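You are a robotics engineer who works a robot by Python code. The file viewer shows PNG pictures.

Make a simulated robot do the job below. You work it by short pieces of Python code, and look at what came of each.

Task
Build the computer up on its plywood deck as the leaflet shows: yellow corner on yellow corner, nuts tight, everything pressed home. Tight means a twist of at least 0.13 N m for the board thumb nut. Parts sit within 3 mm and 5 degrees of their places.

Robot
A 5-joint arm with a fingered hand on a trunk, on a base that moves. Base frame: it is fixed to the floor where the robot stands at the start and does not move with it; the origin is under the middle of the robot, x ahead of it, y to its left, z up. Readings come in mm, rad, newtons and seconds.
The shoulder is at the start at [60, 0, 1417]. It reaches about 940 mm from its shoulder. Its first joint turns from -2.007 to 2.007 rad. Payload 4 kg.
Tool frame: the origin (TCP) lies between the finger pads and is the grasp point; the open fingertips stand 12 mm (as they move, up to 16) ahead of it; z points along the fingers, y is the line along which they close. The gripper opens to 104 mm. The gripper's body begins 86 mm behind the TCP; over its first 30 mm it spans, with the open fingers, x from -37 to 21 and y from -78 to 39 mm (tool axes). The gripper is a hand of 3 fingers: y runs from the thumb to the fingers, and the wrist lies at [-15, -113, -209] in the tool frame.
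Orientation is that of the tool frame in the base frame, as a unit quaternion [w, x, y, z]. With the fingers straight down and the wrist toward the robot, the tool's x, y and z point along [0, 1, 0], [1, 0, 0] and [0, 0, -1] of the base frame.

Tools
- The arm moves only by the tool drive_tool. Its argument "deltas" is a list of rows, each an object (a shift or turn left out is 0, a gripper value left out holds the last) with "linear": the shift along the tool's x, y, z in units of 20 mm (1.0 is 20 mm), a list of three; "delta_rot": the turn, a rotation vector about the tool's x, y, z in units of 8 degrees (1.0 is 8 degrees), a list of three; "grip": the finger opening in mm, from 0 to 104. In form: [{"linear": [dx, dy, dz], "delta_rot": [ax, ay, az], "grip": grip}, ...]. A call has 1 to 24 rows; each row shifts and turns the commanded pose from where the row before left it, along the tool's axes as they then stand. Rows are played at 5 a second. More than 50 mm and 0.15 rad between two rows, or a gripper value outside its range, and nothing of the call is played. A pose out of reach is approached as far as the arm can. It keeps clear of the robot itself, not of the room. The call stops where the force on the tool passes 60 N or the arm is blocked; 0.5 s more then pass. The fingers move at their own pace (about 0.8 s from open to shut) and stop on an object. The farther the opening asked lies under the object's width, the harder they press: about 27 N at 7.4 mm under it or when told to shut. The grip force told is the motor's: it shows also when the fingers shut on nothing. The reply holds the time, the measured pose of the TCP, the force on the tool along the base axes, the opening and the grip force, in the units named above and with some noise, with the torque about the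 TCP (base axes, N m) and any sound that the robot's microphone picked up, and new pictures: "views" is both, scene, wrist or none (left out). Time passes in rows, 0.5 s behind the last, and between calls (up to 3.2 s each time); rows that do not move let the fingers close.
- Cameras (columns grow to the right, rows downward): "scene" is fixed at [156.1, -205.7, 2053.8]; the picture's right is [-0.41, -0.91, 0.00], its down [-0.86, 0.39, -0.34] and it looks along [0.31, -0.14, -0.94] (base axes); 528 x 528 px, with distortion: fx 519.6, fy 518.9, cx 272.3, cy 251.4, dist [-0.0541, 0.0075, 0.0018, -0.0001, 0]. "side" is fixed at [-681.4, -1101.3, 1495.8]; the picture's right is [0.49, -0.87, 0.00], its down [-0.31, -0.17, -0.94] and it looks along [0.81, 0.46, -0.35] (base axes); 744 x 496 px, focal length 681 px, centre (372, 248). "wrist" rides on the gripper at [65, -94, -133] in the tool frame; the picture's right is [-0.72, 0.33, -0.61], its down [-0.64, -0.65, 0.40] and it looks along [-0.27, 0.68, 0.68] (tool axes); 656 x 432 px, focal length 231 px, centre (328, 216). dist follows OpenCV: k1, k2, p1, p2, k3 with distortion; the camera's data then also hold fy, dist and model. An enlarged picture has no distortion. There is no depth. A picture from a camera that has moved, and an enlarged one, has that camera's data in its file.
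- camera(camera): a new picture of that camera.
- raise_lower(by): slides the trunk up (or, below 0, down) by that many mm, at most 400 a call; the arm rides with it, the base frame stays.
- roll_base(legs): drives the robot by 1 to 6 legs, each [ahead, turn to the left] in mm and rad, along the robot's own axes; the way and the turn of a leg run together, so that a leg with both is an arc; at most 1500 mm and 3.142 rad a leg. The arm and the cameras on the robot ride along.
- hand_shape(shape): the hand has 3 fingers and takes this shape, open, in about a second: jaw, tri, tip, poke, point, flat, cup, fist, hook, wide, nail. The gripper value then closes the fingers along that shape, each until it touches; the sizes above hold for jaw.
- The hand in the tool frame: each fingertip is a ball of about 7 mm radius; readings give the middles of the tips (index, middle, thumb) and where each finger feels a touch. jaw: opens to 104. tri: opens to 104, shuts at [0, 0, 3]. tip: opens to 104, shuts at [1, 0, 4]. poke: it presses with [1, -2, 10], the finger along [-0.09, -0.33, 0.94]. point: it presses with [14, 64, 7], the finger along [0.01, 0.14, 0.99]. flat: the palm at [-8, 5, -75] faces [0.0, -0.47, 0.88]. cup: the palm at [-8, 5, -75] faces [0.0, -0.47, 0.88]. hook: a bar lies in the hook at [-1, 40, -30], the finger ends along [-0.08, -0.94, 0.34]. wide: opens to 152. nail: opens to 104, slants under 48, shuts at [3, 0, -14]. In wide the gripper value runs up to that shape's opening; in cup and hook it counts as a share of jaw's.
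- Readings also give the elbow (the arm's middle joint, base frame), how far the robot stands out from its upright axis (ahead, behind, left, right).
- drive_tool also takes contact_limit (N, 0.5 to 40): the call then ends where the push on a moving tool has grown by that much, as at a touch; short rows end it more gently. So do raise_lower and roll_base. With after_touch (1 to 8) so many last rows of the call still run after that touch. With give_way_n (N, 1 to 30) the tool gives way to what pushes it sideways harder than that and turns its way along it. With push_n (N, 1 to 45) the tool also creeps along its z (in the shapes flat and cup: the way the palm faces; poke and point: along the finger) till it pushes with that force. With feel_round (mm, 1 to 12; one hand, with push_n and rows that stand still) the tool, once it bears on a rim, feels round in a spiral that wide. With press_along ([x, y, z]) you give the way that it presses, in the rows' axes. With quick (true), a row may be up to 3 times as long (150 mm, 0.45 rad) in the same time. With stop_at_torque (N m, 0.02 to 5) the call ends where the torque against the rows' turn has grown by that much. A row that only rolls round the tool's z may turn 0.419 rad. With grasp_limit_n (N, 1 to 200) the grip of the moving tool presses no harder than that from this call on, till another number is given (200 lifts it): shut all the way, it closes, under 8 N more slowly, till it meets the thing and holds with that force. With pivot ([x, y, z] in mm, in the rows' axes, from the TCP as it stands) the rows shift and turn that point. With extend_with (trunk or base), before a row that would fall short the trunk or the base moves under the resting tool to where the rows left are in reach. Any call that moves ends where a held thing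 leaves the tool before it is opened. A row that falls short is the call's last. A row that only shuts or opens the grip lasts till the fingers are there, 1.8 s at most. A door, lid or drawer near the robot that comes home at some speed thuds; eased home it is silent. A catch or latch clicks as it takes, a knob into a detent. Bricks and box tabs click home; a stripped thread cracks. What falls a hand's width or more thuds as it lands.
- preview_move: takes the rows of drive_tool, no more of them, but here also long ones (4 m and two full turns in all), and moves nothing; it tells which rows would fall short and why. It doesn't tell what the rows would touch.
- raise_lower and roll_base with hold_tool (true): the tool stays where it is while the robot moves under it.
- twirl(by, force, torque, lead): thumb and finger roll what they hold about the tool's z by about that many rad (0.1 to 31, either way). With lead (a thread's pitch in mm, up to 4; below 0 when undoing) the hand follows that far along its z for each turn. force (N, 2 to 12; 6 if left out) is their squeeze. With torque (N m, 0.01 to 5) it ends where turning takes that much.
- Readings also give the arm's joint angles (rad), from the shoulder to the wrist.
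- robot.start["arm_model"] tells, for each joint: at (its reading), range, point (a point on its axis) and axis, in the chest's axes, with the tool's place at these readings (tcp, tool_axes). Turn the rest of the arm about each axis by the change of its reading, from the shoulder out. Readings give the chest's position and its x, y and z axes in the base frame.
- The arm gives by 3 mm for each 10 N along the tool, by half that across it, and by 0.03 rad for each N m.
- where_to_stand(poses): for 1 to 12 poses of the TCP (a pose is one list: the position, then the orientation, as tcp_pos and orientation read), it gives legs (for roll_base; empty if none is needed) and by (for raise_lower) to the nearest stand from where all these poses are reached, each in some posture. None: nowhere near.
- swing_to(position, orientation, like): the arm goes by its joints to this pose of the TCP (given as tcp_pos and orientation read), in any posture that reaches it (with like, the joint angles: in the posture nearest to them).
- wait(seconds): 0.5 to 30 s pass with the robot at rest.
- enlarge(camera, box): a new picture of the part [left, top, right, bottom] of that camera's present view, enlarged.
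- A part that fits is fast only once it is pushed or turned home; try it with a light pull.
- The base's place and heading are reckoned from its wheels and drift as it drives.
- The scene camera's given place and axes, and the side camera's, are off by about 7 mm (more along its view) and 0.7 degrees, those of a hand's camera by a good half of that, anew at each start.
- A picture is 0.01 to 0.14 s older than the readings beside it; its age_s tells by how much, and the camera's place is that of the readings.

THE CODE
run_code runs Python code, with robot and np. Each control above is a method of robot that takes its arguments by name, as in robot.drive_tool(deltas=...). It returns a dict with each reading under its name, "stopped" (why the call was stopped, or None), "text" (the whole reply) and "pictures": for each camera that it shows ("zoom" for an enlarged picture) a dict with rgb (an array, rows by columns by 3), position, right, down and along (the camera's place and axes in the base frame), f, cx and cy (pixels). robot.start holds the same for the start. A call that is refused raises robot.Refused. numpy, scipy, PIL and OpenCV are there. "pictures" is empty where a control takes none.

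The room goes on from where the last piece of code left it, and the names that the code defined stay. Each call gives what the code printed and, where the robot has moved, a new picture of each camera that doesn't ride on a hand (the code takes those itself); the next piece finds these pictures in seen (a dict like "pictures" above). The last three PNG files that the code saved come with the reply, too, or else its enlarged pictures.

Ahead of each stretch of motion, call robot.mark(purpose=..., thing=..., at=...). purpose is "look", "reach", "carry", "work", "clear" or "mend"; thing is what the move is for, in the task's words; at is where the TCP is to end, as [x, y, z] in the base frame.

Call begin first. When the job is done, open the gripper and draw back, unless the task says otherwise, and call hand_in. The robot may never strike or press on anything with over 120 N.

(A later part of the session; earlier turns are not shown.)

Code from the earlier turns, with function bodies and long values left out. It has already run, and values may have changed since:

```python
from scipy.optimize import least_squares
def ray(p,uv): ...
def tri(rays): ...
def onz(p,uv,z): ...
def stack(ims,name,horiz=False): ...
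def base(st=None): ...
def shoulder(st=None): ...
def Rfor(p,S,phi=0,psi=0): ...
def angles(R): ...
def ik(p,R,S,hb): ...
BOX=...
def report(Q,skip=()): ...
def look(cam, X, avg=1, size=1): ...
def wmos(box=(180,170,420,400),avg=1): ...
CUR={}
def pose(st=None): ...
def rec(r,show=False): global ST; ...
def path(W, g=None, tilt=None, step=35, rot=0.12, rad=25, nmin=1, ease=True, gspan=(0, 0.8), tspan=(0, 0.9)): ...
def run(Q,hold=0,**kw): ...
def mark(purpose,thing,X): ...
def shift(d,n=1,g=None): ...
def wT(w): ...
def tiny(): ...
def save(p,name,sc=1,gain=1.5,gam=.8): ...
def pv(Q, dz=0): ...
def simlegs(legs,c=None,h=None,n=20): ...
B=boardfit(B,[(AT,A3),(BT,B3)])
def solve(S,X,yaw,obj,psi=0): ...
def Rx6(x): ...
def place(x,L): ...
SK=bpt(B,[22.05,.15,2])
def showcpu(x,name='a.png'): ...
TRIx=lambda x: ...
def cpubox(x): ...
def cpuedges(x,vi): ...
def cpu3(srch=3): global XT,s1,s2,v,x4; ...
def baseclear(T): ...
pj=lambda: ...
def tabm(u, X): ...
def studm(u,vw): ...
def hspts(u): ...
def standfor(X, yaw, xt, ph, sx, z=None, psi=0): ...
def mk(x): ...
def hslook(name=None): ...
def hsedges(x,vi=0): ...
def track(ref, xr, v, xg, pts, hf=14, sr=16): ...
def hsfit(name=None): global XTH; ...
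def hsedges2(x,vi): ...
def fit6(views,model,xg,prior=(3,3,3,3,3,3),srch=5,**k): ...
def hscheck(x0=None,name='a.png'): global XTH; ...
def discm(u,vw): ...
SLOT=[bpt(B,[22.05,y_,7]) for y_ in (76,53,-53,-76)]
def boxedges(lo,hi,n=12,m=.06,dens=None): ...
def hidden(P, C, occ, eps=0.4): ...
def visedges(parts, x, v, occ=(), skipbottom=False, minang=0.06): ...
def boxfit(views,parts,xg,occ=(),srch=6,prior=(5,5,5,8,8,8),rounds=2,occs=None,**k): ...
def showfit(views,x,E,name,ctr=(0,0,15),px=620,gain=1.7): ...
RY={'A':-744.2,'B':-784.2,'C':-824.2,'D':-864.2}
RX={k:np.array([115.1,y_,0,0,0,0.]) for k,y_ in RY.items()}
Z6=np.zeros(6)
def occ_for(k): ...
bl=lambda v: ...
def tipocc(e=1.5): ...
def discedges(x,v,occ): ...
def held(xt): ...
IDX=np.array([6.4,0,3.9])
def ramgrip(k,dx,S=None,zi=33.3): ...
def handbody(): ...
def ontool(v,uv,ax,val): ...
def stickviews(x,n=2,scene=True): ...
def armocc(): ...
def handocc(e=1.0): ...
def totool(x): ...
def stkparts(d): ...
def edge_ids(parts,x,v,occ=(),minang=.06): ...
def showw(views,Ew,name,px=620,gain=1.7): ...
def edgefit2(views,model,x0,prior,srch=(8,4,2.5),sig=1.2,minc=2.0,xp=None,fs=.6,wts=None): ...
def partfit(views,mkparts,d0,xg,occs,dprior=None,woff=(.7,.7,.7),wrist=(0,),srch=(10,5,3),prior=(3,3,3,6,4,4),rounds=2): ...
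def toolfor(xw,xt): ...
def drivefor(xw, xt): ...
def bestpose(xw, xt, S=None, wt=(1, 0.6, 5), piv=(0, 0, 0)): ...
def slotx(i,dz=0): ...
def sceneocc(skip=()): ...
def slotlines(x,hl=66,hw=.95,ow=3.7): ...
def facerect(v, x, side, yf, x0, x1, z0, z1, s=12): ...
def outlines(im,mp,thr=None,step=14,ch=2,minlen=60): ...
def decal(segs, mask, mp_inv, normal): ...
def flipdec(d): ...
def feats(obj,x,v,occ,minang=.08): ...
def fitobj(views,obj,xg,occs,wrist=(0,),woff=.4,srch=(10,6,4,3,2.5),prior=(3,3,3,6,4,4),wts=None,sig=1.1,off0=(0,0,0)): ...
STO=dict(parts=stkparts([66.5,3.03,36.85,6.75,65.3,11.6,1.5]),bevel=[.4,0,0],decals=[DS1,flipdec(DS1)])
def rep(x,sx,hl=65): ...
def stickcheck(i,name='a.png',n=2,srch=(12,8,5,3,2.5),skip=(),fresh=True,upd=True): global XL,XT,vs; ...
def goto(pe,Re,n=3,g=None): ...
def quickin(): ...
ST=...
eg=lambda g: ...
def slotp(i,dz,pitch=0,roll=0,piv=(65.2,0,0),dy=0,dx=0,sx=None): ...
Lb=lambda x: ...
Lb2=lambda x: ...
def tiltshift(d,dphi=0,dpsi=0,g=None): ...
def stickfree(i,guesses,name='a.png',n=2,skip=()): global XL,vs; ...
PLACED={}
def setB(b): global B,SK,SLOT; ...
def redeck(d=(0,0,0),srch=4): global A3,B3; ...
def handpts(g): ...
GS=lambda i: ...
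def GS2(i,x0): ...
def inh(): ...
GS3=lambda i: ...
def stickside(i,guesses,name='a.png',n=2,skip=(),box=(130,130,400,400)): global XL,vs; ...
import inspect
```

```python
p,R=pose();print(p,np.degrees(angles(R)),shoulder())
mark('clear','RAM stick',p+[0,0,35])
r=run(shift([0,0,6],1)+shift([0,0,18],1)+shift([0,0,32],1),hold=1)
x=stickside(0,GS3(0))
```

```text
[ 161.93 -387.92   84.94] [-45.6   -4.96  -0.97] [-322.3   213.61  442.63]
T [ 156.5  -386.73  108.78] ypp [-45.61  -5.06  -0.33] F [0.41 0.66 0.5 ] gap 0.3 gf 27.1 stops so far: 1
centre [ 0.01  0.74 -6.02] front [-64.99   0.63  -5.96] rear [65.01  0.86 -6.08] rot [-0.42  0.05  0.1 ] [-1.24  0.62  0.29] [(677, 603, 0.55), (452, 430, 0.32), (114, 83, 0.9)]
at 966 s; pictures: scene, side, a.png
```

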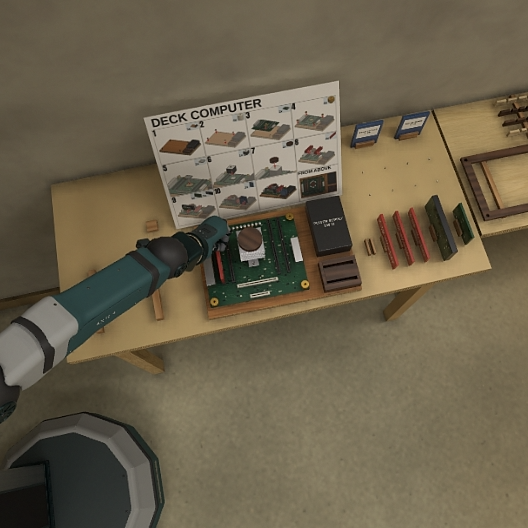

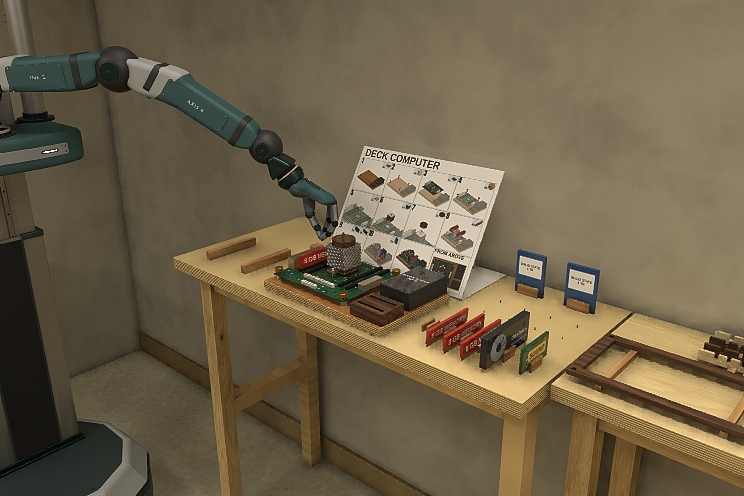

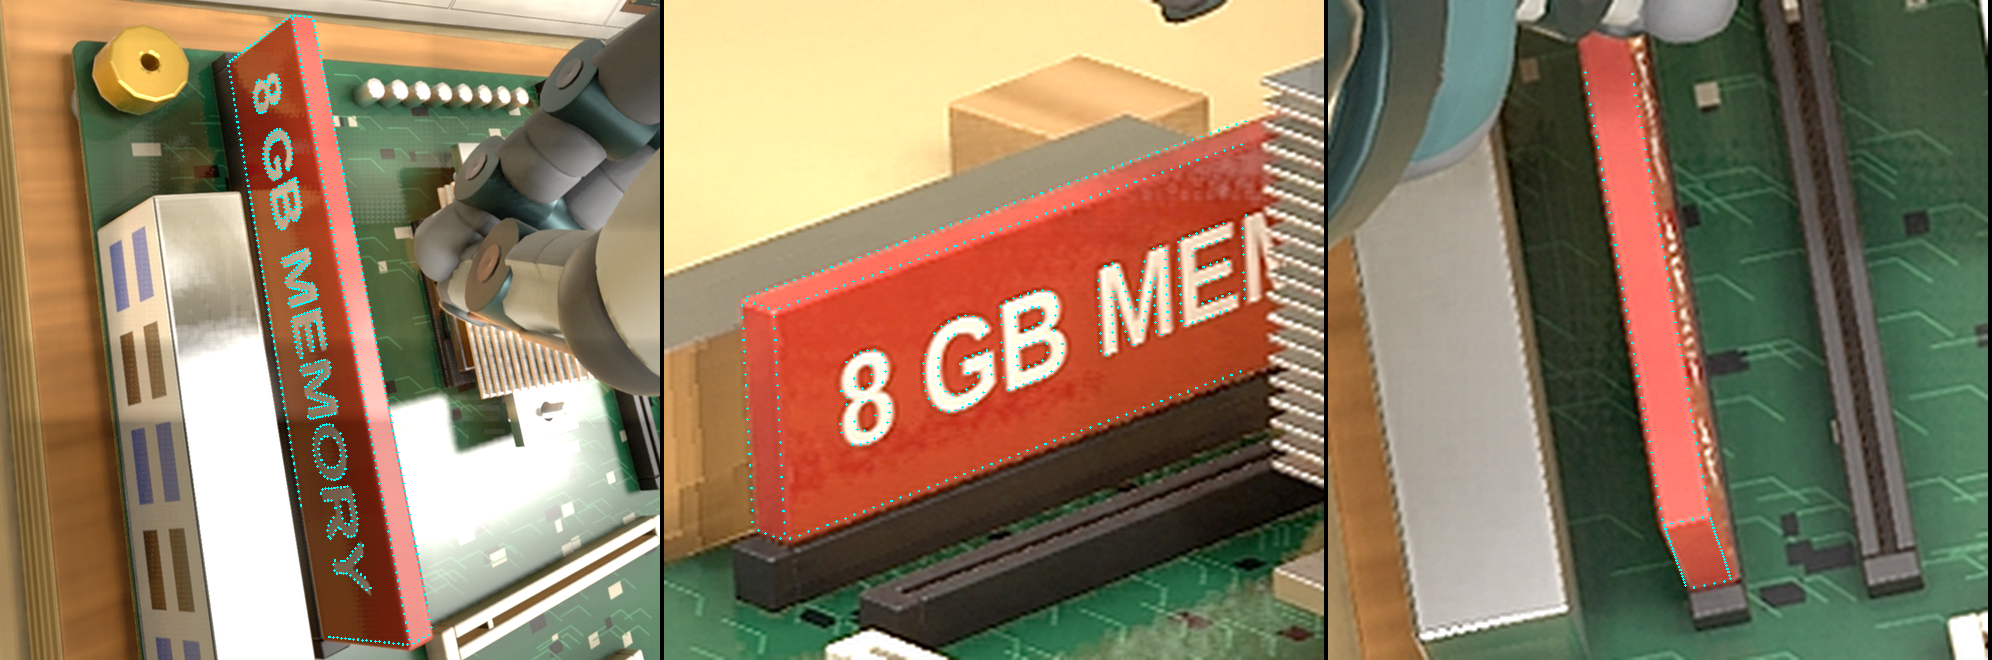

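```python
print(B);B_old=B.copy();redeck();print(B)
PLACED['s1']=([22.05-66.5,76-3.2,0],[22.05+66.5,76+3.2,38]);setB(B);print(BOX['s1'])
RX['B']=np.array([115.1,-783.4,.2,6.9/.573,0,0]);RX.pop('A',None)
ims=[]
for k in 'BCD':
    c_=place(RX[k],[0,0,18]);vs=[look('side',c_,3),look('scene',c_,3)]
    oc=occ_for(k)
    x,off,inf,Ew=fitobj(vs,STO,RX[k],[oc,oc],wrist=(),srch=(6,4,3,2.5))
    print(k,x[:3],x[3:]*.573,inf);RX[k]=x;ims+=showw(vs,Ew,None,px=480,gain=1.7)
stack(ims[:4],'a.png',True);stack(ims[4:],'b.png',True)
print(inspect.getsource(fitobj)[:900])
```

```text
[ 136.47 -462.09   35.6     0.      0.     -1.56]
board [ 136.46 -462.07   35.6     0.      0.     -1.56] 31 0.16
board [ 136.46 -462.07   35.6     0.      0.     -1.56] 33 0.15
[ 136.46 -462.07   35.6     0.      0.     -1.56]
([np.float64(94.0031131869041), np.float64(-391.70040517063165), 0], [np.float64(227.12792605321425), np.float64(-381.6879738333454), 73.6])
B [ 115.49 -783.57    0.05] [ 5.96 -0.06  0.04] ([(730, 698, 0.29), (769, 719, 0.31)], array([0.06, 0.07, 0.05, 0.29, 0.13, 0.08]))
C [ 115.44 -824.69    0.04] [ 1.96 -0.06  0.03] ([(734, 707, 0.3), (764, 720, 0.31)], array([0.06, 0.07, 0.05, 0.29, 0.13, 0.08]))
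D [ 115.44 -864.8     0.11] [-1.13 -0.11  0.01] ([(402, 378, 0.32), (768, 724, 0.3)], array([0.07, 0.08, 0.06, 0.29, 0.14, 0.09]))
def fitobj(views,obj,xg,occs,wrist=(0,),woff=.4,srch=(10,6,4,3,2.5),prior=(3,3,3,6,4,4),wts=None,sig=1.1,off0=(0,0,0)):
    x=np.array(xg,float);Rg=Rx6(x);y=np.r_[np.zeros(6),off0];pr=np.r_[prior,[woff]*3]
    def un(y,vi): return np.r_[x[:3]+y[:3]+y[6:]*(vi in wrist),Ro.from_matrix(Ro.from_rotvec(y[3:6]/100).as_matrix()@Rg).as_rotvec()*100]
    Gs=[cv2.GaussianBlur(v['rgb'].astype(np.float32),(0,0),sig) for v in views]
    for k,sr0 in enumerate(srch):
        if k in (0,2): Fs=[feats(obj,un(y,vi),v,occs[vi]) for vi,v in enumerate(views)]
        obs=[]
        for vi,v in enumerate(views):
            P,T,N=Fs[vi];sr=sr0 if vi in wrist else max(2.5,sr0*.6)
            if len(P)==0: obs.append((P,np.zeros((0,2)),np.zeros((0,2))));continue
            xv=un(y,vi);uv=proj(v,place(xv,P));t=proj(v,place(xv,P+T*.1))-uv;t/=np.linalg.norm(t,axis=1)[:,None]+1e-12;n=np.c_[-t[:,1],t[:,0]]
at 966 s; pictures: a.png, b.png
```

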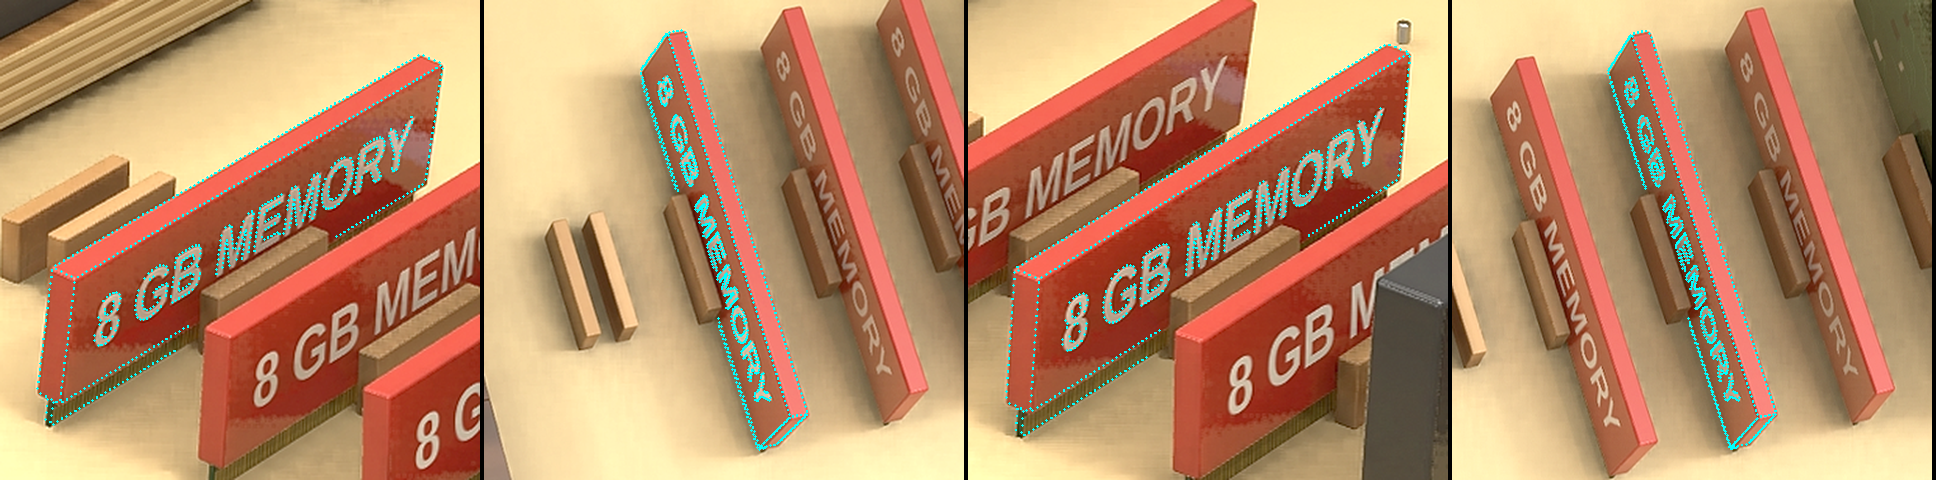

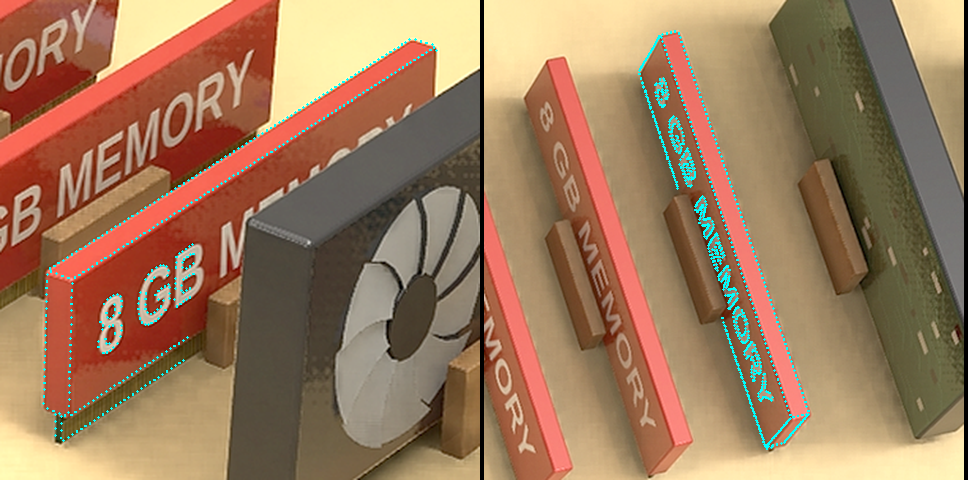

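```python
def stbox(x,hl=66.3,hw=3.1,z1=37): return (x,np.array([-hl,-hw,0]),np.array([hl,hw,z1]))
def obst(skip=(),extra=()):
    xb=np.r_[B[:3],0,0,np.radians(B[5])*100];O={}
    O['hs']=(xb,np.array([22.05-28,-28,0]),np.array([22.05+28,28,68.2]))
    for k,(lo,hi) in PLACED.items(): O[k]=(xb,np.array(lo,float),np.array(hi,float))
    for k in RX: O['r'+k]=stbox(RX[k])
    for k in ('psu','bay','io','conn','gfx','snd','ssd','board','deck','table'):
        if k in BOX: O[k]=(Z6,np.array(BOX[k][0],float),np.array(BOX[k][1],float))
    for k,o in extra: O[k]=o
    return {k:o for k,o in O.items() if k not in skip}
def dense(g):
    H=handpts(g);P=[H]
    for a,b in [(i,i+1) for i in range(6)]+[(i,i+1) for i in range(7,13)]+[(i,i+1) for i in range(14,19)]: P.append([(H[a]+H[b])/2])
    return np.vstack(P)
def clear2(p,R,g,O,allp=False):
    H=dense(g);X=p+H[:,:3]@R.T;rad=H[:,3];out={}
    for k,(x,lo,hi) in O.items():
        L=(X-x[:3])@Rx6(x);d=np.linalg.norm(np.maximum(0,np.maximum(lo-L,L-hi)),axis=1)-rad;out[k]=(round(float(d.min()),1),int(d.argmin()))
    dr=np.maximum(0,np.linalg.norm(X[:,:2]-SK[:2],axis=1)-27.5);dz=np.maximum(0,X[:,2]-117.5);d=np.hypot(dr,dz)-rad;out['disc']=(round(float(d.min()),1),int(d.argmin()))
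    s_=sorted(out.items(),key=lambda a:a[1][0]);return s_[:3] if allp else s_[0]
S0=shoulder()
for k in 'BCD':
  for dx in (-40,-33,-20):
    S=np.array([S0[0],RX[k][1]+510,S0[2]]);X=place(RX[k],[dx+5,0,33.3])
    for ps in (0,):
        ph,p_,R_=solve(S,X,-90,IDX,np.radians(ps));print(k,dx,ps,round(np.degrees(ph),1),clear2(p_,R_,12,obst(('r'+k,)),True),ik(p_,R_,S,base()[1])[2].round())
PT=np.array([5.7,3.3,4])
for i in (1,2,3):
  for sy in (520,):
    S=np.array([S0[0],SLOT[i][1]+sy,S0[2]]);X=place(slotx(i),[0,0,-6+36.85+6]);res=[]
    for ph in range(-30,41,5):
      for ps in range(-30,31,5):
        a=np.radians([ph,ps]);p_=X.copy()
        for _ in range(4): p_=X-Rfor(p_,S,*a)@PT
        R_=Rfor(p_,S,*a);c=clear2(p_,R_,0,obst(('s%d'%(i+1),)))
        res.append((round(np.degrees(np.arccos(-R_[2,2]))),c,ph,ps,round(np.degrees(angles(R_)[0])),R_[:,2].round(2)))
    print('slot',i+1)
    for r_ in sorted([r_ for r_ in res if r_[1][0]>3.5],key=lambda a:a[0])[:6]: print(r_)
tiny()
```

```text
B -40 0 31.0 [('rC', (-3.8, 10)), ('table', (16.8, 7)), ('rD', (25.8, 11))] 540.0
B -33 0 31.6 [('rC', (-4.1, 10)), ('table', (16.6, 7)), ('rD', (25.6, 11))] 543.0
B -20 0 32.8 [('rC', (-4.6, 10)), ('table', (16.3, 7)), ('rD', (25.4, 11))] 549.0
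C -40 0 31.1 [('rD', (-4.2, 37)), ('rB', (8.9, 16)), ('table', (16.9, 7))] 538.0
C -33 0 31.8 [('rD', (-4.3, 37)), ('rB', (8.8, 16)), ('table', (16.8, 7))] 541.0
C -20 0 33.0 [('rD', (-4.6, 10)), ('rB', (8.6, 16)), ('table', (16.5, 7))] 547.0
D -40 0 31.2 [('gfx', (-9.0, 11)), ('rC', (8.5, 16)), ('table', (16.9, 7))] 536.0
D -33 0 31.9 [('gfx', (-9.0, 11)), ('rC', (8.4, 16)), ('table', (16.8, 7))] 540.0
D -20 0 33.1 [('gfx', (-9.0, 11)), ('rC', (8.2, 16)), ('table', (16.5, 7))] 546.0
slot 2
Traceback (most recent call last):
  File "code350", line 38, in <module>
    for r_ in sorted([r_ for r_ in res if r_[1][0]>3.5],key=lambda a:a[0])[:6]: print(r_)
                                          ^^^^^^^^^^^^
TypeError: '>' not supported between instances of 'str' and 'float'
at 966 s; pictures: none, as the robot has not moved
```

```python
GS=look('side',[115,-935,35],3,size=1.35);GC=look('scene',[115,-935,35],3,size=1.6)
save(GS,'a.png',1.5,1.6);save(GC,'b.png',1.5,1.7)
print(GS['rgb'].shape,GC['rgb'].shape)
```

```text
(669, 1004, 3) (848, 849, 3)
at 966 s; pictures: a.png, b.png
```

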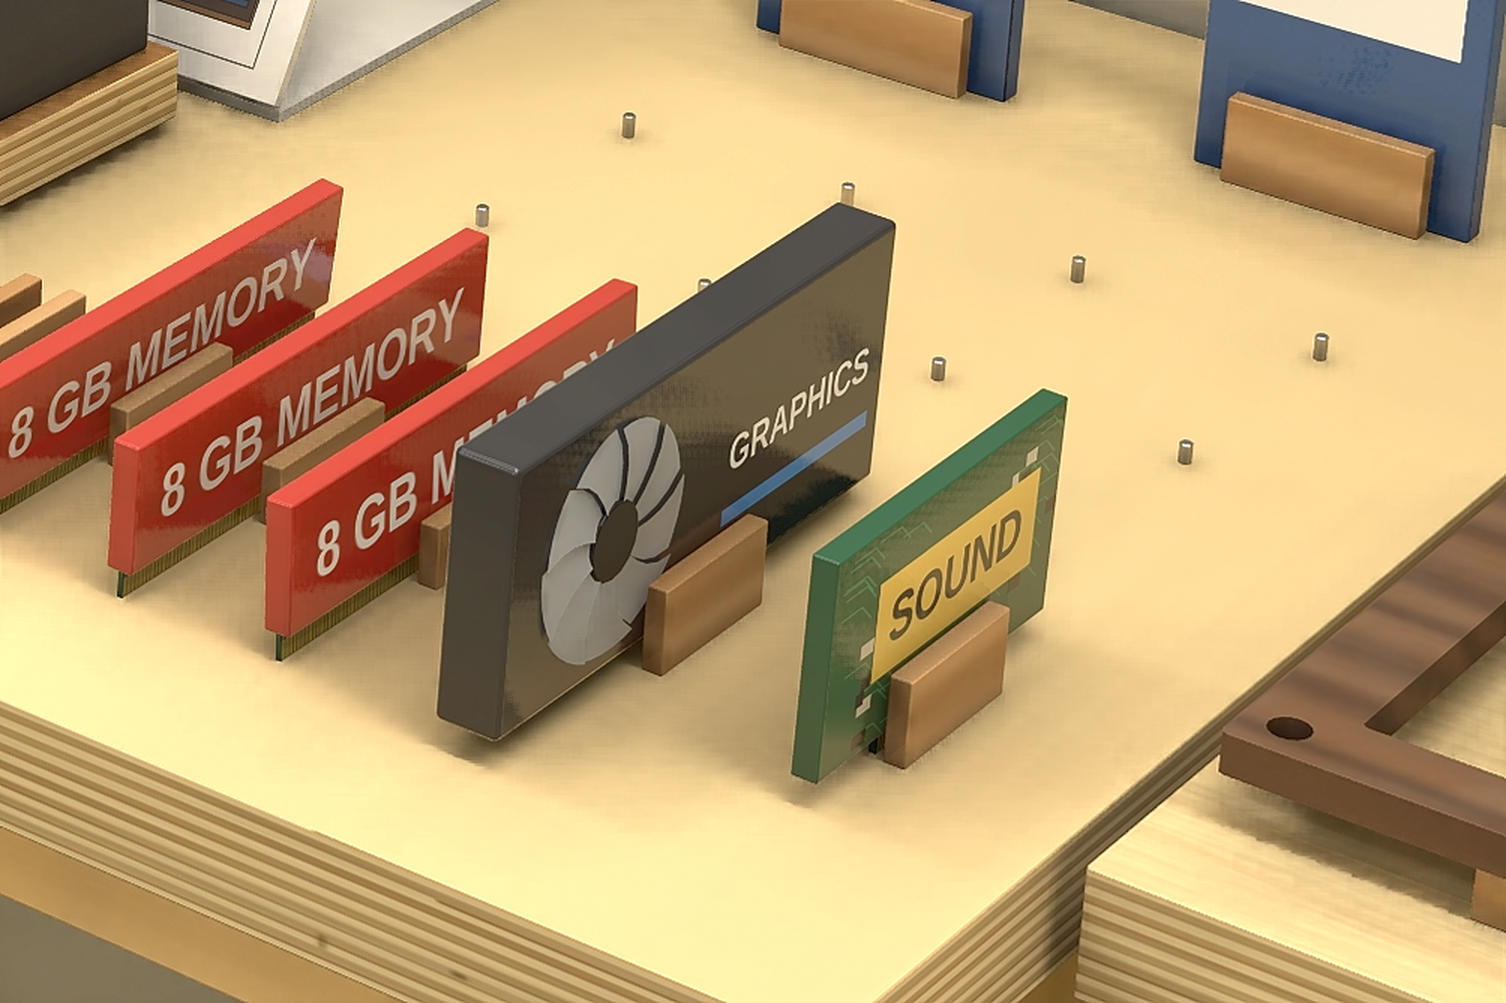

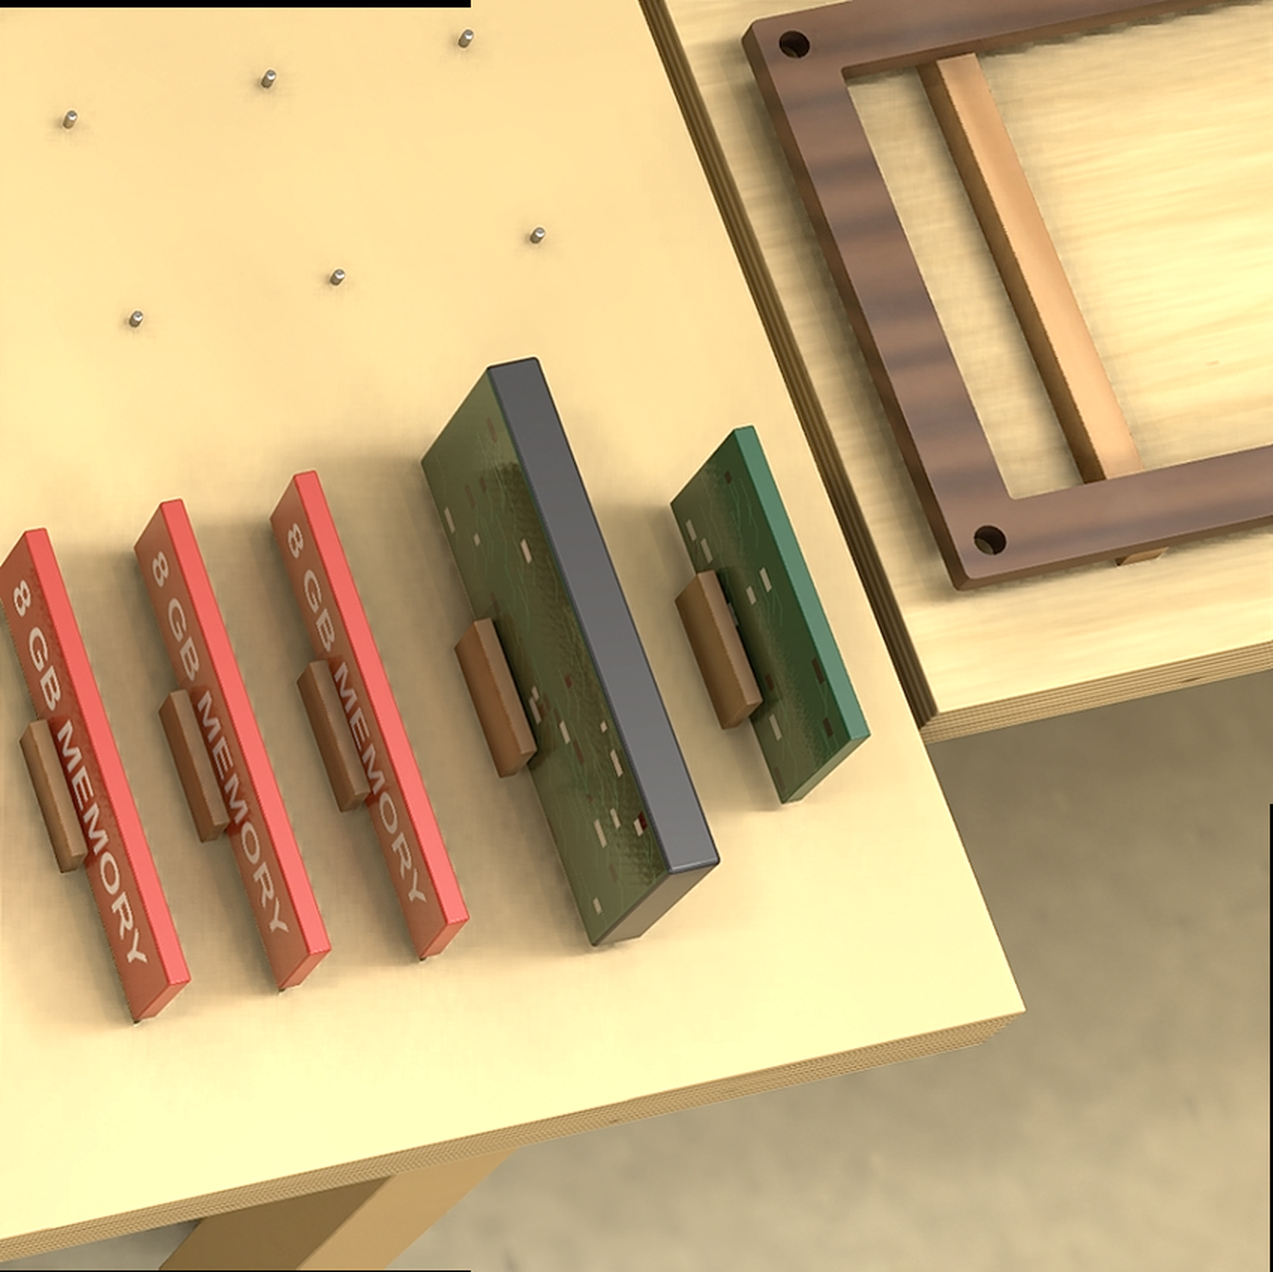

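```python
def t2(a,b): 
    X,e=tri([ray(GS,np.array(a)/1.5),ray(GC,np.array(b)/1.5)]);return X.round(1),round(e[0],2)
print('gfx',t2((457,452),(667,871)),t2((520,471),(720,862)),t2((840,202),(488,366)),t2((896,221),(538,357)),t2((437,716),(592,947)))
print('snd',t2((812,554),(843,742)),t2((838,563),(871,736)),t2((1043,388),(734,429)),t2((1068,396),(752,425)),t2((791,774),(783,803)))
print('holders',t2((646,585),(0,0))[1],[onz(GS,np.array(a)/1.5,0).round(1) for a in ((641,668),(661,675),(762,598),(884,762),(905,769),(1003,691))],[onz(GC,np.array(a)/1.5,0).round(1) for a in ((501,777),(455,646),(725,729),(675,598))])
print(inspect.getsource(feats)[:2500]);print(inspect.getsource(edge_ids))
```

```text
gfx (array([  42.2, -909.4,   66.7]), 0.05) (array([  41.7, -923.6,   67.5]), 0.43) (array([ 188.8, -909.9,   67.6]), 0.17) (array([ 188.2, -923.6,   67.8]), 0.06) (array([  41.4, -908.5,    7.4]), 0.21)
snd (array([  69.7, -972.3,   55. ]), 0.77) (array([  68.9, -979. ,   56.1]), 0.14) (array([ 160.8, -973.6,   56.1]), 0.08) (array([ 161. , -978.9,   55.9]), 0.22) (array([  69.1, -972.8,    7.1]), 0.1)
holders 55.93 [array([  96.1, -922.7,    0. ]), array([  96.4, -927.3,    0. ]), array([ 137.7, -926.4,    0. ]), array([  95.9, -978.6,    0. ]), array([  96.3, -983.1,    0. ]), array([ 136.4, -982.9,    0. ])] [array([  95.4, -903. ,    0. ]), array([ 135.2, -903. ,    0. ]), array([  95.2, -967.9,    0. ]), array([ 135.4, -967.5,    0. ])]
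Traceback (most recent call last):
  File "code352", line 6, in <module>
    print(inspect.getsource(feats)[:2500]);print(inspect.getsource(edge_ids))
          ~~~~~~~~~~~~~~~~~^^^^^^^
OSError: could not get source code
at 966 s; pictures: none, as the robot has not moved
```

```python
mkc=lambda d:[([-d[0],-d[1],6.75],[d[0],d[1],d[2]])]
oc=[stbox(RX[k]) for k in RX]+[(Z6,[94,-928,0],[137,-902,21]),(Z6,[94,-984,0],[137,-967,21])]
sndb=(Z6,[68,-980,0],[162,-972,57]);gfxb=(Z6,[40,-924,0],[190,-908,68])
xg,o,dg,inf,Eg=partfit([GS,GC],mkc,[74,7.2,67.5],[115.2,-916,0,1,0,0],[oc+[sndb]]*2,dprior=[2,1,1],wrist=(),srch=(8,5,3),prior=(3,3,.2,6,2,2));print(xg[:3],xg[3:]*.573,dg,inf)
xs_,o,ds_,inf,Es=partfit([GS,GC],mkc,[46,3,56],[115,-976,0,0,0,0],[oc+[gfxb]]*2,dprior=[2,1,1],wrist=(),srch=(8,5,3),prior=(3,3,.2,6,2,2));print(xs_[:3],xs_[3:]*.573,ds_,inf)
stack(showw([GS,GC],Eg,None,px=500)+showw([GS,GC],Es,None,px=480),'a.png',True)
```

```text
[ 115.04 -914.97    0.07] [ 1.48 -0.08  0.08] [73.68  6.86 67.8 ] ([(230, 185, 0.4), (286, 278, 0.2)], array([0.12, 0.1 , 0.13, 0.19, 0.16, 0.09]))
[ 115.06 -975.09    0.03] [1.17 0.01 0.11] [45.83  2.84 56.01] ([(184, 177, 0.24), (193, 189, 0.04)], array([0.13, 0.12, 0.14, 0.26, 0.26, 0.14]))
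at 966 s; pictures: a.png
```

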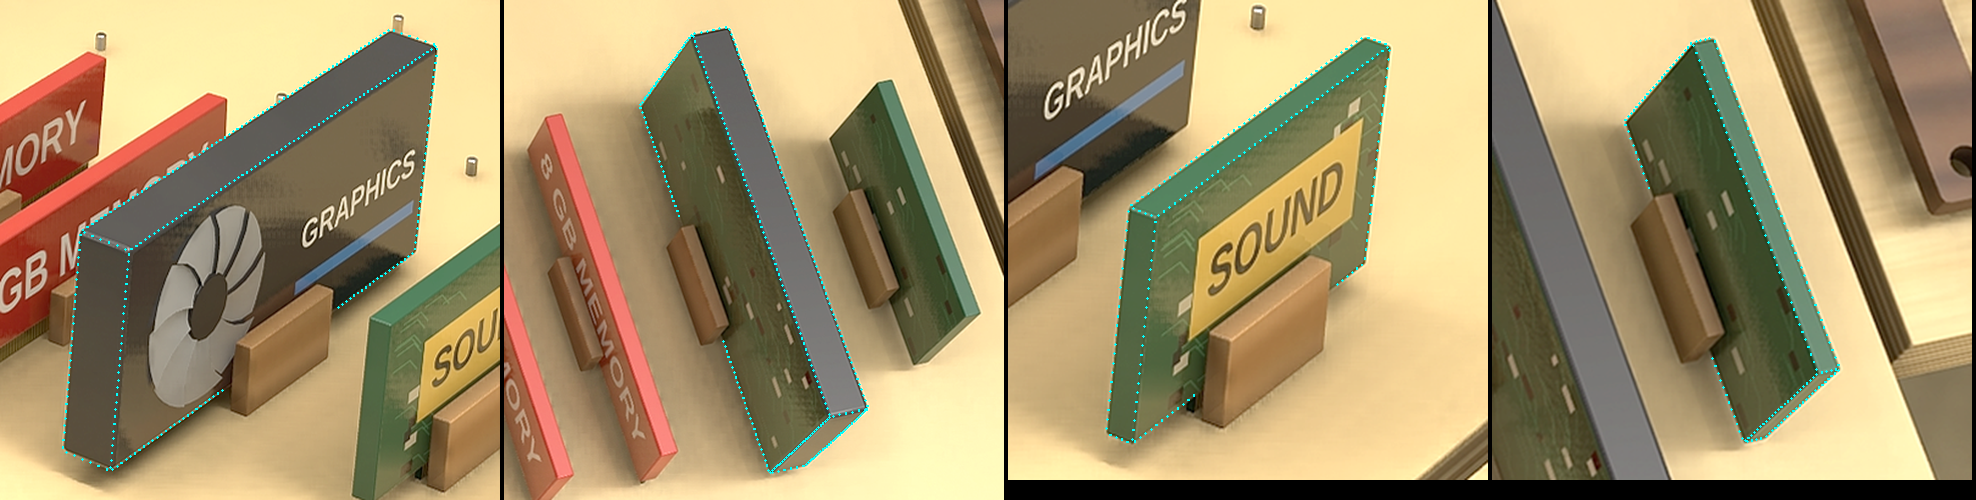

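```python
GX=xg.copy();GX[:3]=[115.04,-914.97,0];SX=xs_.copy();SX[:3]=[115.06,-975.09,0]
BOX['gfx']=([41,-924,0],[189,-908.5,68]);BOX['snd']=([69,-979.3,0],[161,-972,56])
CARD={'gfx':(GX,np.array([-74,-7,0]),np.array([74,7,68])),'snd':(SX,np.array([-46,-3,0]),np.array([46,3,56]))}
_ob=obst
def obst(skip=(),extra=()):
    O=_ob(skip,extra)
    for k in CARD:
        if k not in skip: O[k]=CARD[k]
    return O
for i in (1,2,3):
    for dx in (-36,-32,-28,-24,-20,-15):
        S=np.array([S0[0],SLOT[i][1]+560,S0[2]]);X=place(slotx(i),[dx+5,0,33.3-2.5]);ph,p_,R_=solve(S,X,-90+B[5],IDX)
        ex=[('s3',stbox(slotx(2,-6)))] if i==3 else []
        print('slot',i+1,dx,round(np.degrees(ph),1),[clear2(p_,R_,g_,obst(('board',),ex),True)[:2] for g_ in (4,8)])
for i in (1,2,3):
    S=np.array([S0[0],SLOT[i][1]+560,S0[2]]);X=place(slotx(i),[0,0,-6+36.85+6]);res=[]
    ex=[('s3',stbox(slotx(2,-6)))] if i==3 else []
    for ph in range(-30,41,5):
      for ps in range(-30,31,5):
        a=np.radians([ph,ps]);p_=X.copy()
        for _ in range(4): p_=X-Rfor(p_,S,*a)@PT
        R_=Rfor(p_,S,*a);c=clear2(p_,R_,0,obst((),ex))
        res.append((round(np.degrees(np.arccos(-R_[2,2]))),c,ph,ps,round(np.degrees(angles(R_)[0])),R_[:,2].round(2)))
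    print('slot',i+1)
    for r_ in sorted([r_ for r_ in res if r_[1][1][0]>3.5],key=lambda a:a[0])[:6]: print(r_)
tiny()
```

```text
slot 2 -36 34.6 [[('s1', (0.1, 41)), ('hs', (4.3, 2))], [('s1', (-1.9, 41)), ('hs', (3.1, 2))]]
slot 2 -32 34.9 [[('s1', (0.1, 41)), ('hs', (1.6, 2))], [('s1', (-1.9, 41)), ('hs', (0.0, 2))]]
slot 2 -28 35.3 [[('hs', (-1.0, 31)), ('s1', (0.1, 41))], [('hs', (-2.3, 31)), ('s1', (-1.9, 41))]]
slot 2 -24 35.7 [[('hs', (-3.4, 3)), ('s1', (0.1, 41))], [('hs', (-4.4, 3)), ('s1', (-1.9, 41))]]
slot 2 -20 36.0 [[('hs', (-5.5, 32)), ('s1', (0.1, 15))], [('hs', (-6.9, 3)), ('s1', (-1.9, 41))]]
slot 2 -15 36.5 [[('hs', (-7.6, 32)), ('s1', (0.0, 15))], [('hs', (-8.8, 32)), ('s1', (-1.9, 41))]]
slot 3 -36 34.3 [[('hs', (9.2, 14)), ('conn', (20.0, 9))], [('hs', (7.5, 14)), ('conn', (18.8, 9))]]
slot 3 -32 34.7 [[('hs', (7.3, 41)), ('disc', (18.5, 14))], [('hs', (5.5, 41)), ('disc', (16.9, 14))]]
slot 3 -28 35.0 [[('hs', (4.9, 42)), ('disc', (16.2, 14))], [('hs', (3.5, 42)), ('disc', (14.5, 14))]]
slot 3 -24 35.4 [[('hs', (2.2, 16)), ('disc', (13.7, 43))], [('hs', (0.8, 42)), ('disc', (12.3, 14))]]
slot 3 -20 35.7 [[('hs', (-0.3, 16)), ('disc', (10.6, 43))], [('hs', (-2.0, 16)), ('disc', (9.7, 43))]]
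slot 3 -15 36.2 [[('hs', (-4.9, 43)), ('disc', (6.7, 17))], [('hs', (-5.2, 43)), ('disc', (5.9, 43))]]
slot 4 -36 34.2 [[('s3', (0.2, 41)), ('conn', (8.3, 7))], [('s3', (-1.8, 41)), ('conn', (7.3, 7))]]
slot 4 -32 34.6 [[('s3', (0.2, 41)), ('conn', (8.2, 7))], [('s3', (-1.8, 41)), ('conn', (7.2, 7))]]
slot 4 -28 35.0 [[('s3', (0.2, 41)), ('conn', (8.1, 7))], [('s3', (-1.8, 41)), ('conn', (7.0, 7))]]
slot 4 -24 35.3 [[('s3', (0.2, 41)), ('conn', (7.9, 7))], [('s3', (-1.8, 41)), ('conn', (6.9, 7))]]
slot 4 -20 35.7 [[('s3', (0.2, 15)), ('conn', (7.8, 7))], [('s3', (-1.8, 41)), ('conn', (6.8, 7))]]
slot 4 -15 36.1 [[('s3', (0.1, 15)), ('conn', (7.6, 7))], [('s3', (-1.8, 41)), ('conn', (6.6, 7))]]
slot 2
(33, ('hs', (3.6, 7)), -30, -15, -21, array([ 0.03, -0.55, -0.84]))
(35, ('hs', (3.7, 7)), -25, 25, 7, array([-0.33, -0.47, -0.82]))
(36, ('hs', (4.0, 7)), -30, -20, -23, array([ 0.08, -0.58, -0.81]))
(36, ('hs', (3.8, 7)), -30, 20, 3, array([-0.27, -0.51, -0.81]))
(36, ('hs', (4.3, 7)), -20, 30, 15, array([-0.37, -0.45, -0.81]))
(38, ('hs', (4.4, 7)), -30, -25, -24, array([ 0.13, -0.61, -0.78]))
slot 3
(5, ('hs', (4.0, 43)), 0, 5, -51, array([-0.05,  0.07, -1.  ]))
(7, ('disc', (4.7, 17)), -5, 5, -43, array([-0.12, -0.  , -0.99]))
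(10, ('disc', (5.9, 17)), 0, 10, -51, array([-0.11,  0.14, -0.98]))
(11, ('disc', (4.9, 17)), -10, 5, -36, array([-0.17, -0.09, -0.98]))
(11, ('disc', (6.6, 17)), -5, 10, -42, array([-0.19,  0.05, -0.98]))
(11, ('disc', (4.7, 17)), 5, 10, -60, array([-0.01,  0.19, -0.98]))
slot 4
(0, ('s3', (8.3, 14)), 0, 0, -51, array([ 0.,  0., -1.]))
(5, ('s3', (9.7, 14)), -5, 0, -44, array([-0.06, -0.06, -1.  ]))
(5, ('s3', (7.9, 14)), 0, -5, -51, array([ 0.05, -0.07, -1.  ]))
(5, ('s3', (8.8, 14)), 0, 5, -51, array([-0.05,  0.07, -1.  ]))
(5, ('s3', (6.8, 14)), 5, 0, -58, array([ 0.07,  0.05, -1.  ]))
(7, ('s3', (9.2, 14)), -5, -5, -45, array([ 0.  , -0.12, -0.99]))
at 966 s; pictures: t.png
```

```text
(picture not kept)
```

```python
hb=base()[1]
for sy in (560,450,370,300):
  for i,dxs in ((1,(-34,-30,-26,-22)),(2,(-28,-24,-20,-16,-12)),(3,(-10,-5,0))):
    out=[]
    for dx in dxs:
        S=np.array([S0[0],SLOT[i][1]+sy,S0[2]]);X=place(slotx(i),[dx+5,0,33.3-2.5]);ph,p_,R_=solve(S,X,-90+B[5],IDX)
        out.append((dx,clear2(p_,R_,6,obst(('board','s1')))))
    k=ik(p_,R_,S,hb);print(sy,'slot',i+1,round(np.degrees(ph),1),out,None if k is None else (k[0].round(2),round(k[2])))
print(ST['text'])
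tiny()
```

```text
560 slot 2 35.8 [(-34, ('hs', (2.1, 2))), (-30, ('hs', (-0.2, 2))), (-26, ('hs', (-2.8, 31))), (-22, ('hs', (-5.4, 3)))] (array([-0.64,  1.24,  1.36, -0.32,  0.88]), 587)
560 slot 3 36.5 [(-28, ('hs', (4.2, 42))), (-24, ('hs', (1.6, 16))), (-20, ('hs', (-1.1, 16))), (-16, ('hs', (-4.1, 43))), (-12, ('hs', (-7.8, 43)))] (array([-0.64,  1.25,  1.34, -0.32,  0.89]), 591)
560 slot 4 37.5 [(-10, ('hs', (6.2, 44))), (-5, ('hs', (3.9, 44))), (0, ('hs', (2.4, 18)))] (array([-0.66,  1.27,  1.31, -0.32,  0.91]), 597)
450 slot 2 45.9 [(-34, ('hs', (3.6, 2))), (-30, ('hs', (0.8, 2))), (-26, ('hs', (-1.1, 31))), (-22, ('hs', (-3.3, 31)))] (array([-0.74,  1.16,  1.74, -0.74,  1.04]), 505)
450 slot 3 46.8 [(-28, ('hs', (4.8, 41))), (-24, ('hs', (2.4, 42))), (-20, ('hs', (0.1, 16))), (-16, ('hs', (-2.0, 16))), (-12, ('hs', (-4.7, 43)))] (array([-0.75,  1.18,  1.72, -0.75,  1.06]), 510)
450 slot 4 48.4 [(-10, ('conn', (4.8, 35))), (-5, ('conn', (4.6, 35))), (0, ('hs', (3.5, 18)))] (array([-0.76,  1.19,  1.69, -0.75,  1.08]), 517)
370 slot 2 59.7 [(-34, ('hs', (4.7, 30))), (-30, ('hs', (2.3, 2))), (-26, ('hs', (-0.1, 2))), (-22, ('hs', (-1.6, 31)))] (array([-0.83,  1.24,  1.9 , -1.16,  1.23]), 464)
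370 slot 3 61.3 [(-28, ('hs', (4.7, 41))), (-24, ('hs', (3.1, 42))), (-20, ('hs', (0.9, 42))), (-16, ('hs', (-1.2, 16))), (-12, ('hs', (-2.5, 16)))] (array([-0.84,  1.26,  1.88, -1.17,  1.25]), 471)
370 slot 4 64.2 [(-10, ('conn', (1.7, 35))), (-5, ('conn', (1.5, 35))), (0, ('conn', (1.2, 35)))] (array([-0.85,  1.29,  1.84, -1.2 ,  1.29]), 481)
Traceback (most recent call last):
  File "code355", line 6, in <module>
    S=np.array([S0[0],SLOT[i][1]+sy,S0[2]]);X=place(slotx(i),[dx+5,0,33.3-2.5]);ph,p_,R_=solve(S,X,-90+B[5],IDX)
                                                                                         ~~~~~^^^^^^^^^^^^^^^^^^
  File "code198", line 15, in solve
    ph=brentq(lambda ph:(angles(Rfor(tc(ph),S,ph,psi))[0]-np.radians(yaw)+np.pi)%(2*np.pi)-np.pi,-1.45,1.45);p_=tc(ph)
ValueError: f(a) and f(b) must have different signs
at 966 s; pictures: none, as the robot has not moved
```

```python
def gripose(S,X,ydir,obj=IDX,a0=(.55,0)):
    # tool pose with its closing axis along ydir and the tool point obj at X
    def tc(a):
        p_=np.array(X,float)
        for i in range(6): p_=np.array(X,float)-Rfor(p_,S,*a)@obj
        return p_,Rfor(p_,S,*a)
    a=least_squares(lambda a:tc(a)[1][:,1]-ydir,a0).x;return (*tc(a),a)
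xD=np.array([115.4,-865.7,0,-6.3/.573,0,0])
S=np.array([S0[0],-865+545,S0[2]]);lam=np.radians(7.5)
pD,RD,aD=gripose(S,place(xD,[-27+5,0,33.6]),np.array([0,-np.cos(lam),np.sin(lam)]));print(pD,np.degrees(aD),np.degrees(angles(RD)))
for g_ in (13,15):
  for dz in (30,20,14,10,5,0): print(g_,dz,clear2(pD+[0,0,dz],RD,g_,obst(('table',)),True))
d=S0[1]-S[1];print('drive',d)
ph_=pD+[0,d,0];ph_[2]=108
Q=path([ph_],g=14,tilt=aD,step=30,gspan=(.2,.8));report(Q);print(pv(Q))
print(min((clear2(q[0],q[1],14,obst())[::-1] for q in Q)),min(clear2(Q[-1][0]-[0,t,0],Q[-1][1],14,obst())[::-1] for t in np.arange(0,d,10)),baseclear(simlegs([[d,0]])),np.degrees(base()[1]))
tiny()
```

```text
[  85.92 -862.08   32.92] [35.01 -7.5 ] [-90.    35.01  -7.5 ]
13 30 [('gfx', (6.5, 38)), ('rD', (13.1, 7)), ('rC', (20.6, 14))]
13 20 [('gfx', (0.4, 11)), ('rD', (5.2, 7)), ('rC', (14.1, 14))]
13 14 [('gfx', (-0.9, 11)), ('rD', (2.5, 7)), ('rC', (11.2, 41))]
13 10 [('gfx', (-1.0, 11)), ('rD', (2.2, 7)), ('rC', (9.3, 42))]
13 5 [('gfx', (-1.2, 11)), ('rD', (1.5, 0)), ('rC', (6.0, 42))]
13 0 [('gfx', (-1.3, 11)), ('rD', (0.9, 0)), ('rC', (2.7, 16))]
15 30 [('gfx', (6.1, 38)), ('rD', (13.7, 7)), ('rC', (19.9, 14))]
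15 20 [('gfx', (-0.0, 11)), ('rD', (6.1, 7)), ('rC', (13.2, 14))]
15 14 [('gfx', (-1.5, 11)), ('rD', (3.5, 7)), ('rC', (10.3, 41))]
15 10 [('gfx', (-1.6, 11)), ('rD', (3.2, 7)), ('rC', (8.4, 15))]
15 5 [('gfx', (-1.8, 11)), ('rD', (2.4, 0)), ('rC', (5.1, 42))]
15 0 [('gfx', (-1.9, 11)), ('rC', (1.8, 16)), ('rD', (1.9, 0))]
drive 532.3805195881425
rows 11 clear (18.0, 'disc', 11, 0) | q (array([-0.66,  1.09,  0.94, -0.56, -0.09]), array([-0.6 ,  1.28,  1.65,  0.26,  0.77]), 653)
every row is in reach
((14.6, 10), 'disc') ((22.5, 14), 's1') {'legL': 54, 'legR': 488, 'bin': 145, 'wall': 441} -90.22758749010755
at 966 s; pictures: scene, side, t.png
```

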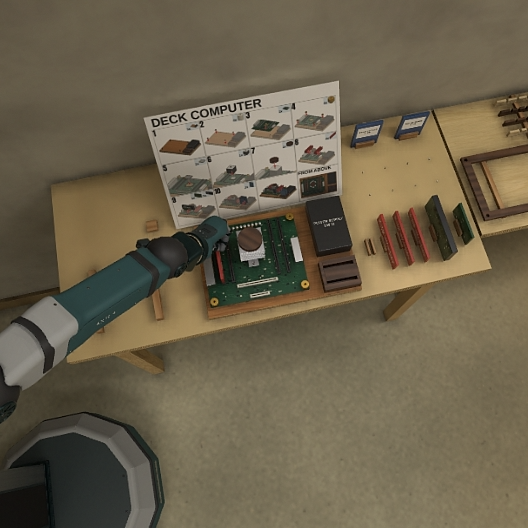

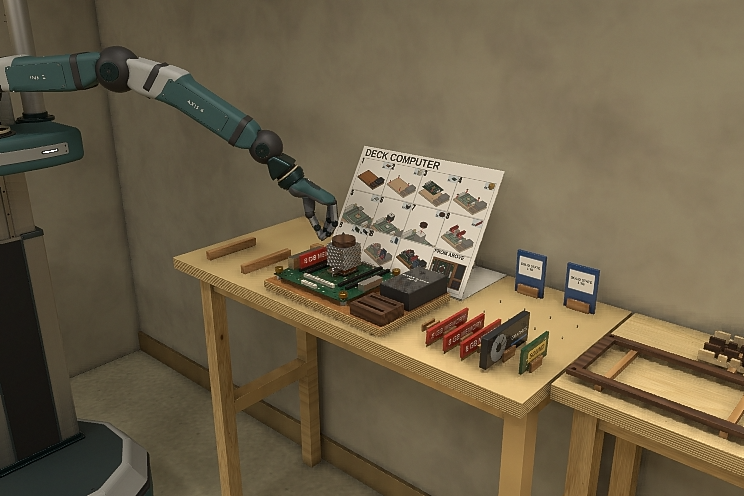

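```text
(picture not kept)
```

```python
ph_[2]=114
mark('reach','RAM stick',pD)
Q=path([ph_],g=13,tilt=aD,step=30,gspan=(.2,.8));r=run(Q,grasp_limit_n=13)
r=rec(robot.roll_base(legs=[[round(d,1),0.003]]))
print(shoulder(),np.degrees(base()[1]))
save(wT(CUR['w']) if False else wT(robot.camera(camera='wrist')['pictures']['wrist']),'a.png',1.5)
```

```text
T [  86.33 -329.85  114.01] ypp [-89.89  34.94  -7.7 ] F [ 0.28 -0.57  0.8 ] gap 13.7 gf 0.2 stops so far: 1
T [  92.3  -864.8   115.18] ypp [-89.41  34.9   -7.66] F [0.03 0.51 0.5 ] gap 13.7 gf 0.0 stops so far: 1
[-323.1  -320.93  443.73] -89.85238459395444
at 972 s; pictures: scene, side, a.png
```

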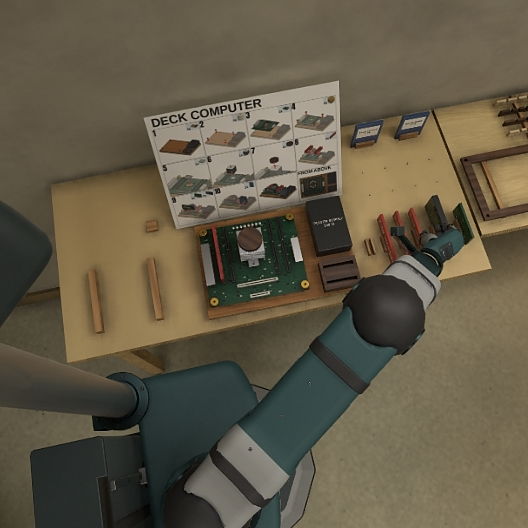

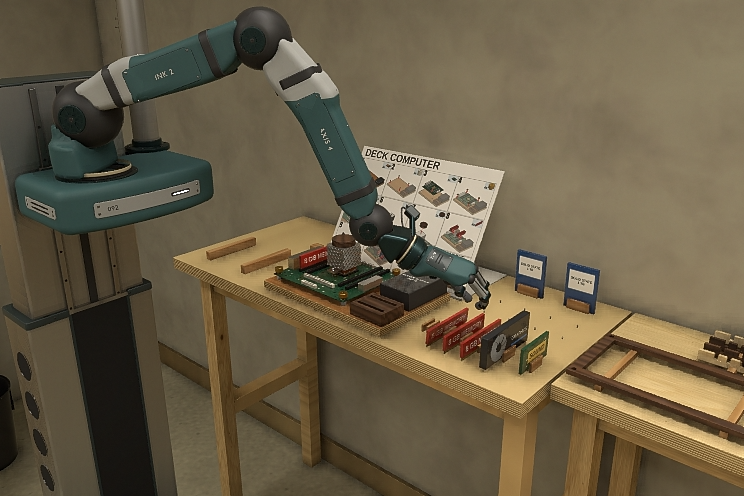

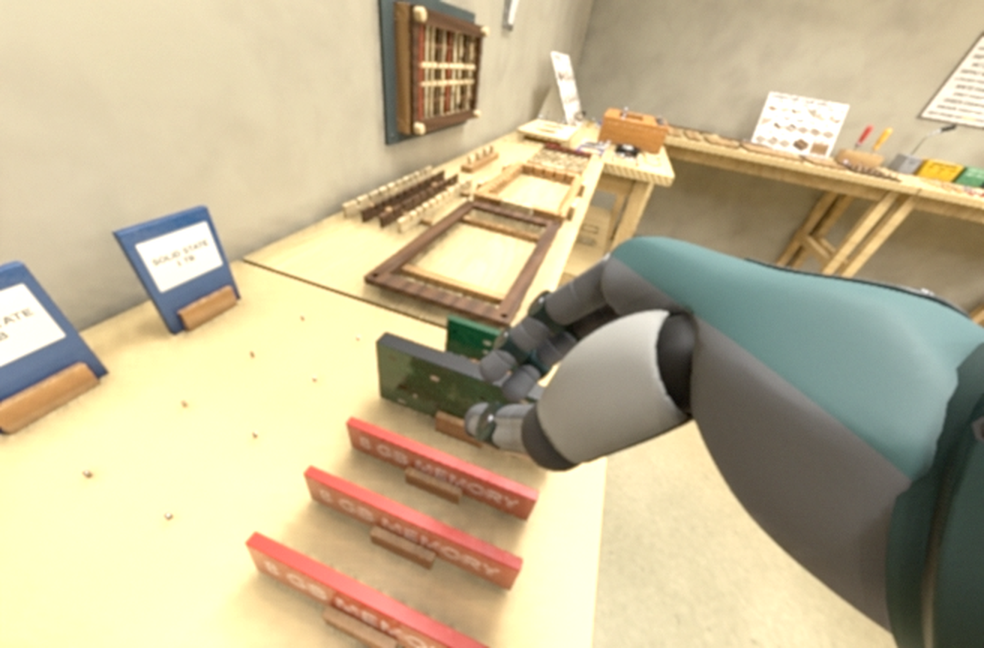

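```python
W972=wT(wmos((150,190,400,432),1))
HO=handocc(2)+handbody();Es=[]
for k in 'BCD':
    x,off,inf,Ew=fitobj([W972],STO,RX[k],[HO+occ_for(k)[:-4]],wrist=(),srch=(24,16,10,6,3,2.5),prior=(5,5,1,.5,.5,1));print(k,(x-RX[k]).round(2),inf);Es+=Ew[0]
showw([W972],[Es],'a.png',px=900,gain=1.1)
```

```text
B [ 1.2  -0.09 -0.26 -0.75  0.08  0.23] ([(77, 62, 0.61)], array([0.52, 0.17, 0.98, 0.33, 0.49, 0.19]))
C [-0.58  0.05 -0.37 -0.3   0.09  0.8 ] ([(124, 75, 0.65)], array([0.26, 0.23, 0.81, 0.31, 0.46, 0.15]))
D [-0.62  0.61 -0.54 -0.17  0.19  0.86] ([(134, 91, 0.57)], array([0.28, 0.33, 0.73, 0.37, 0.45, 0.22]))
at 972 s; pictures: a.png
```

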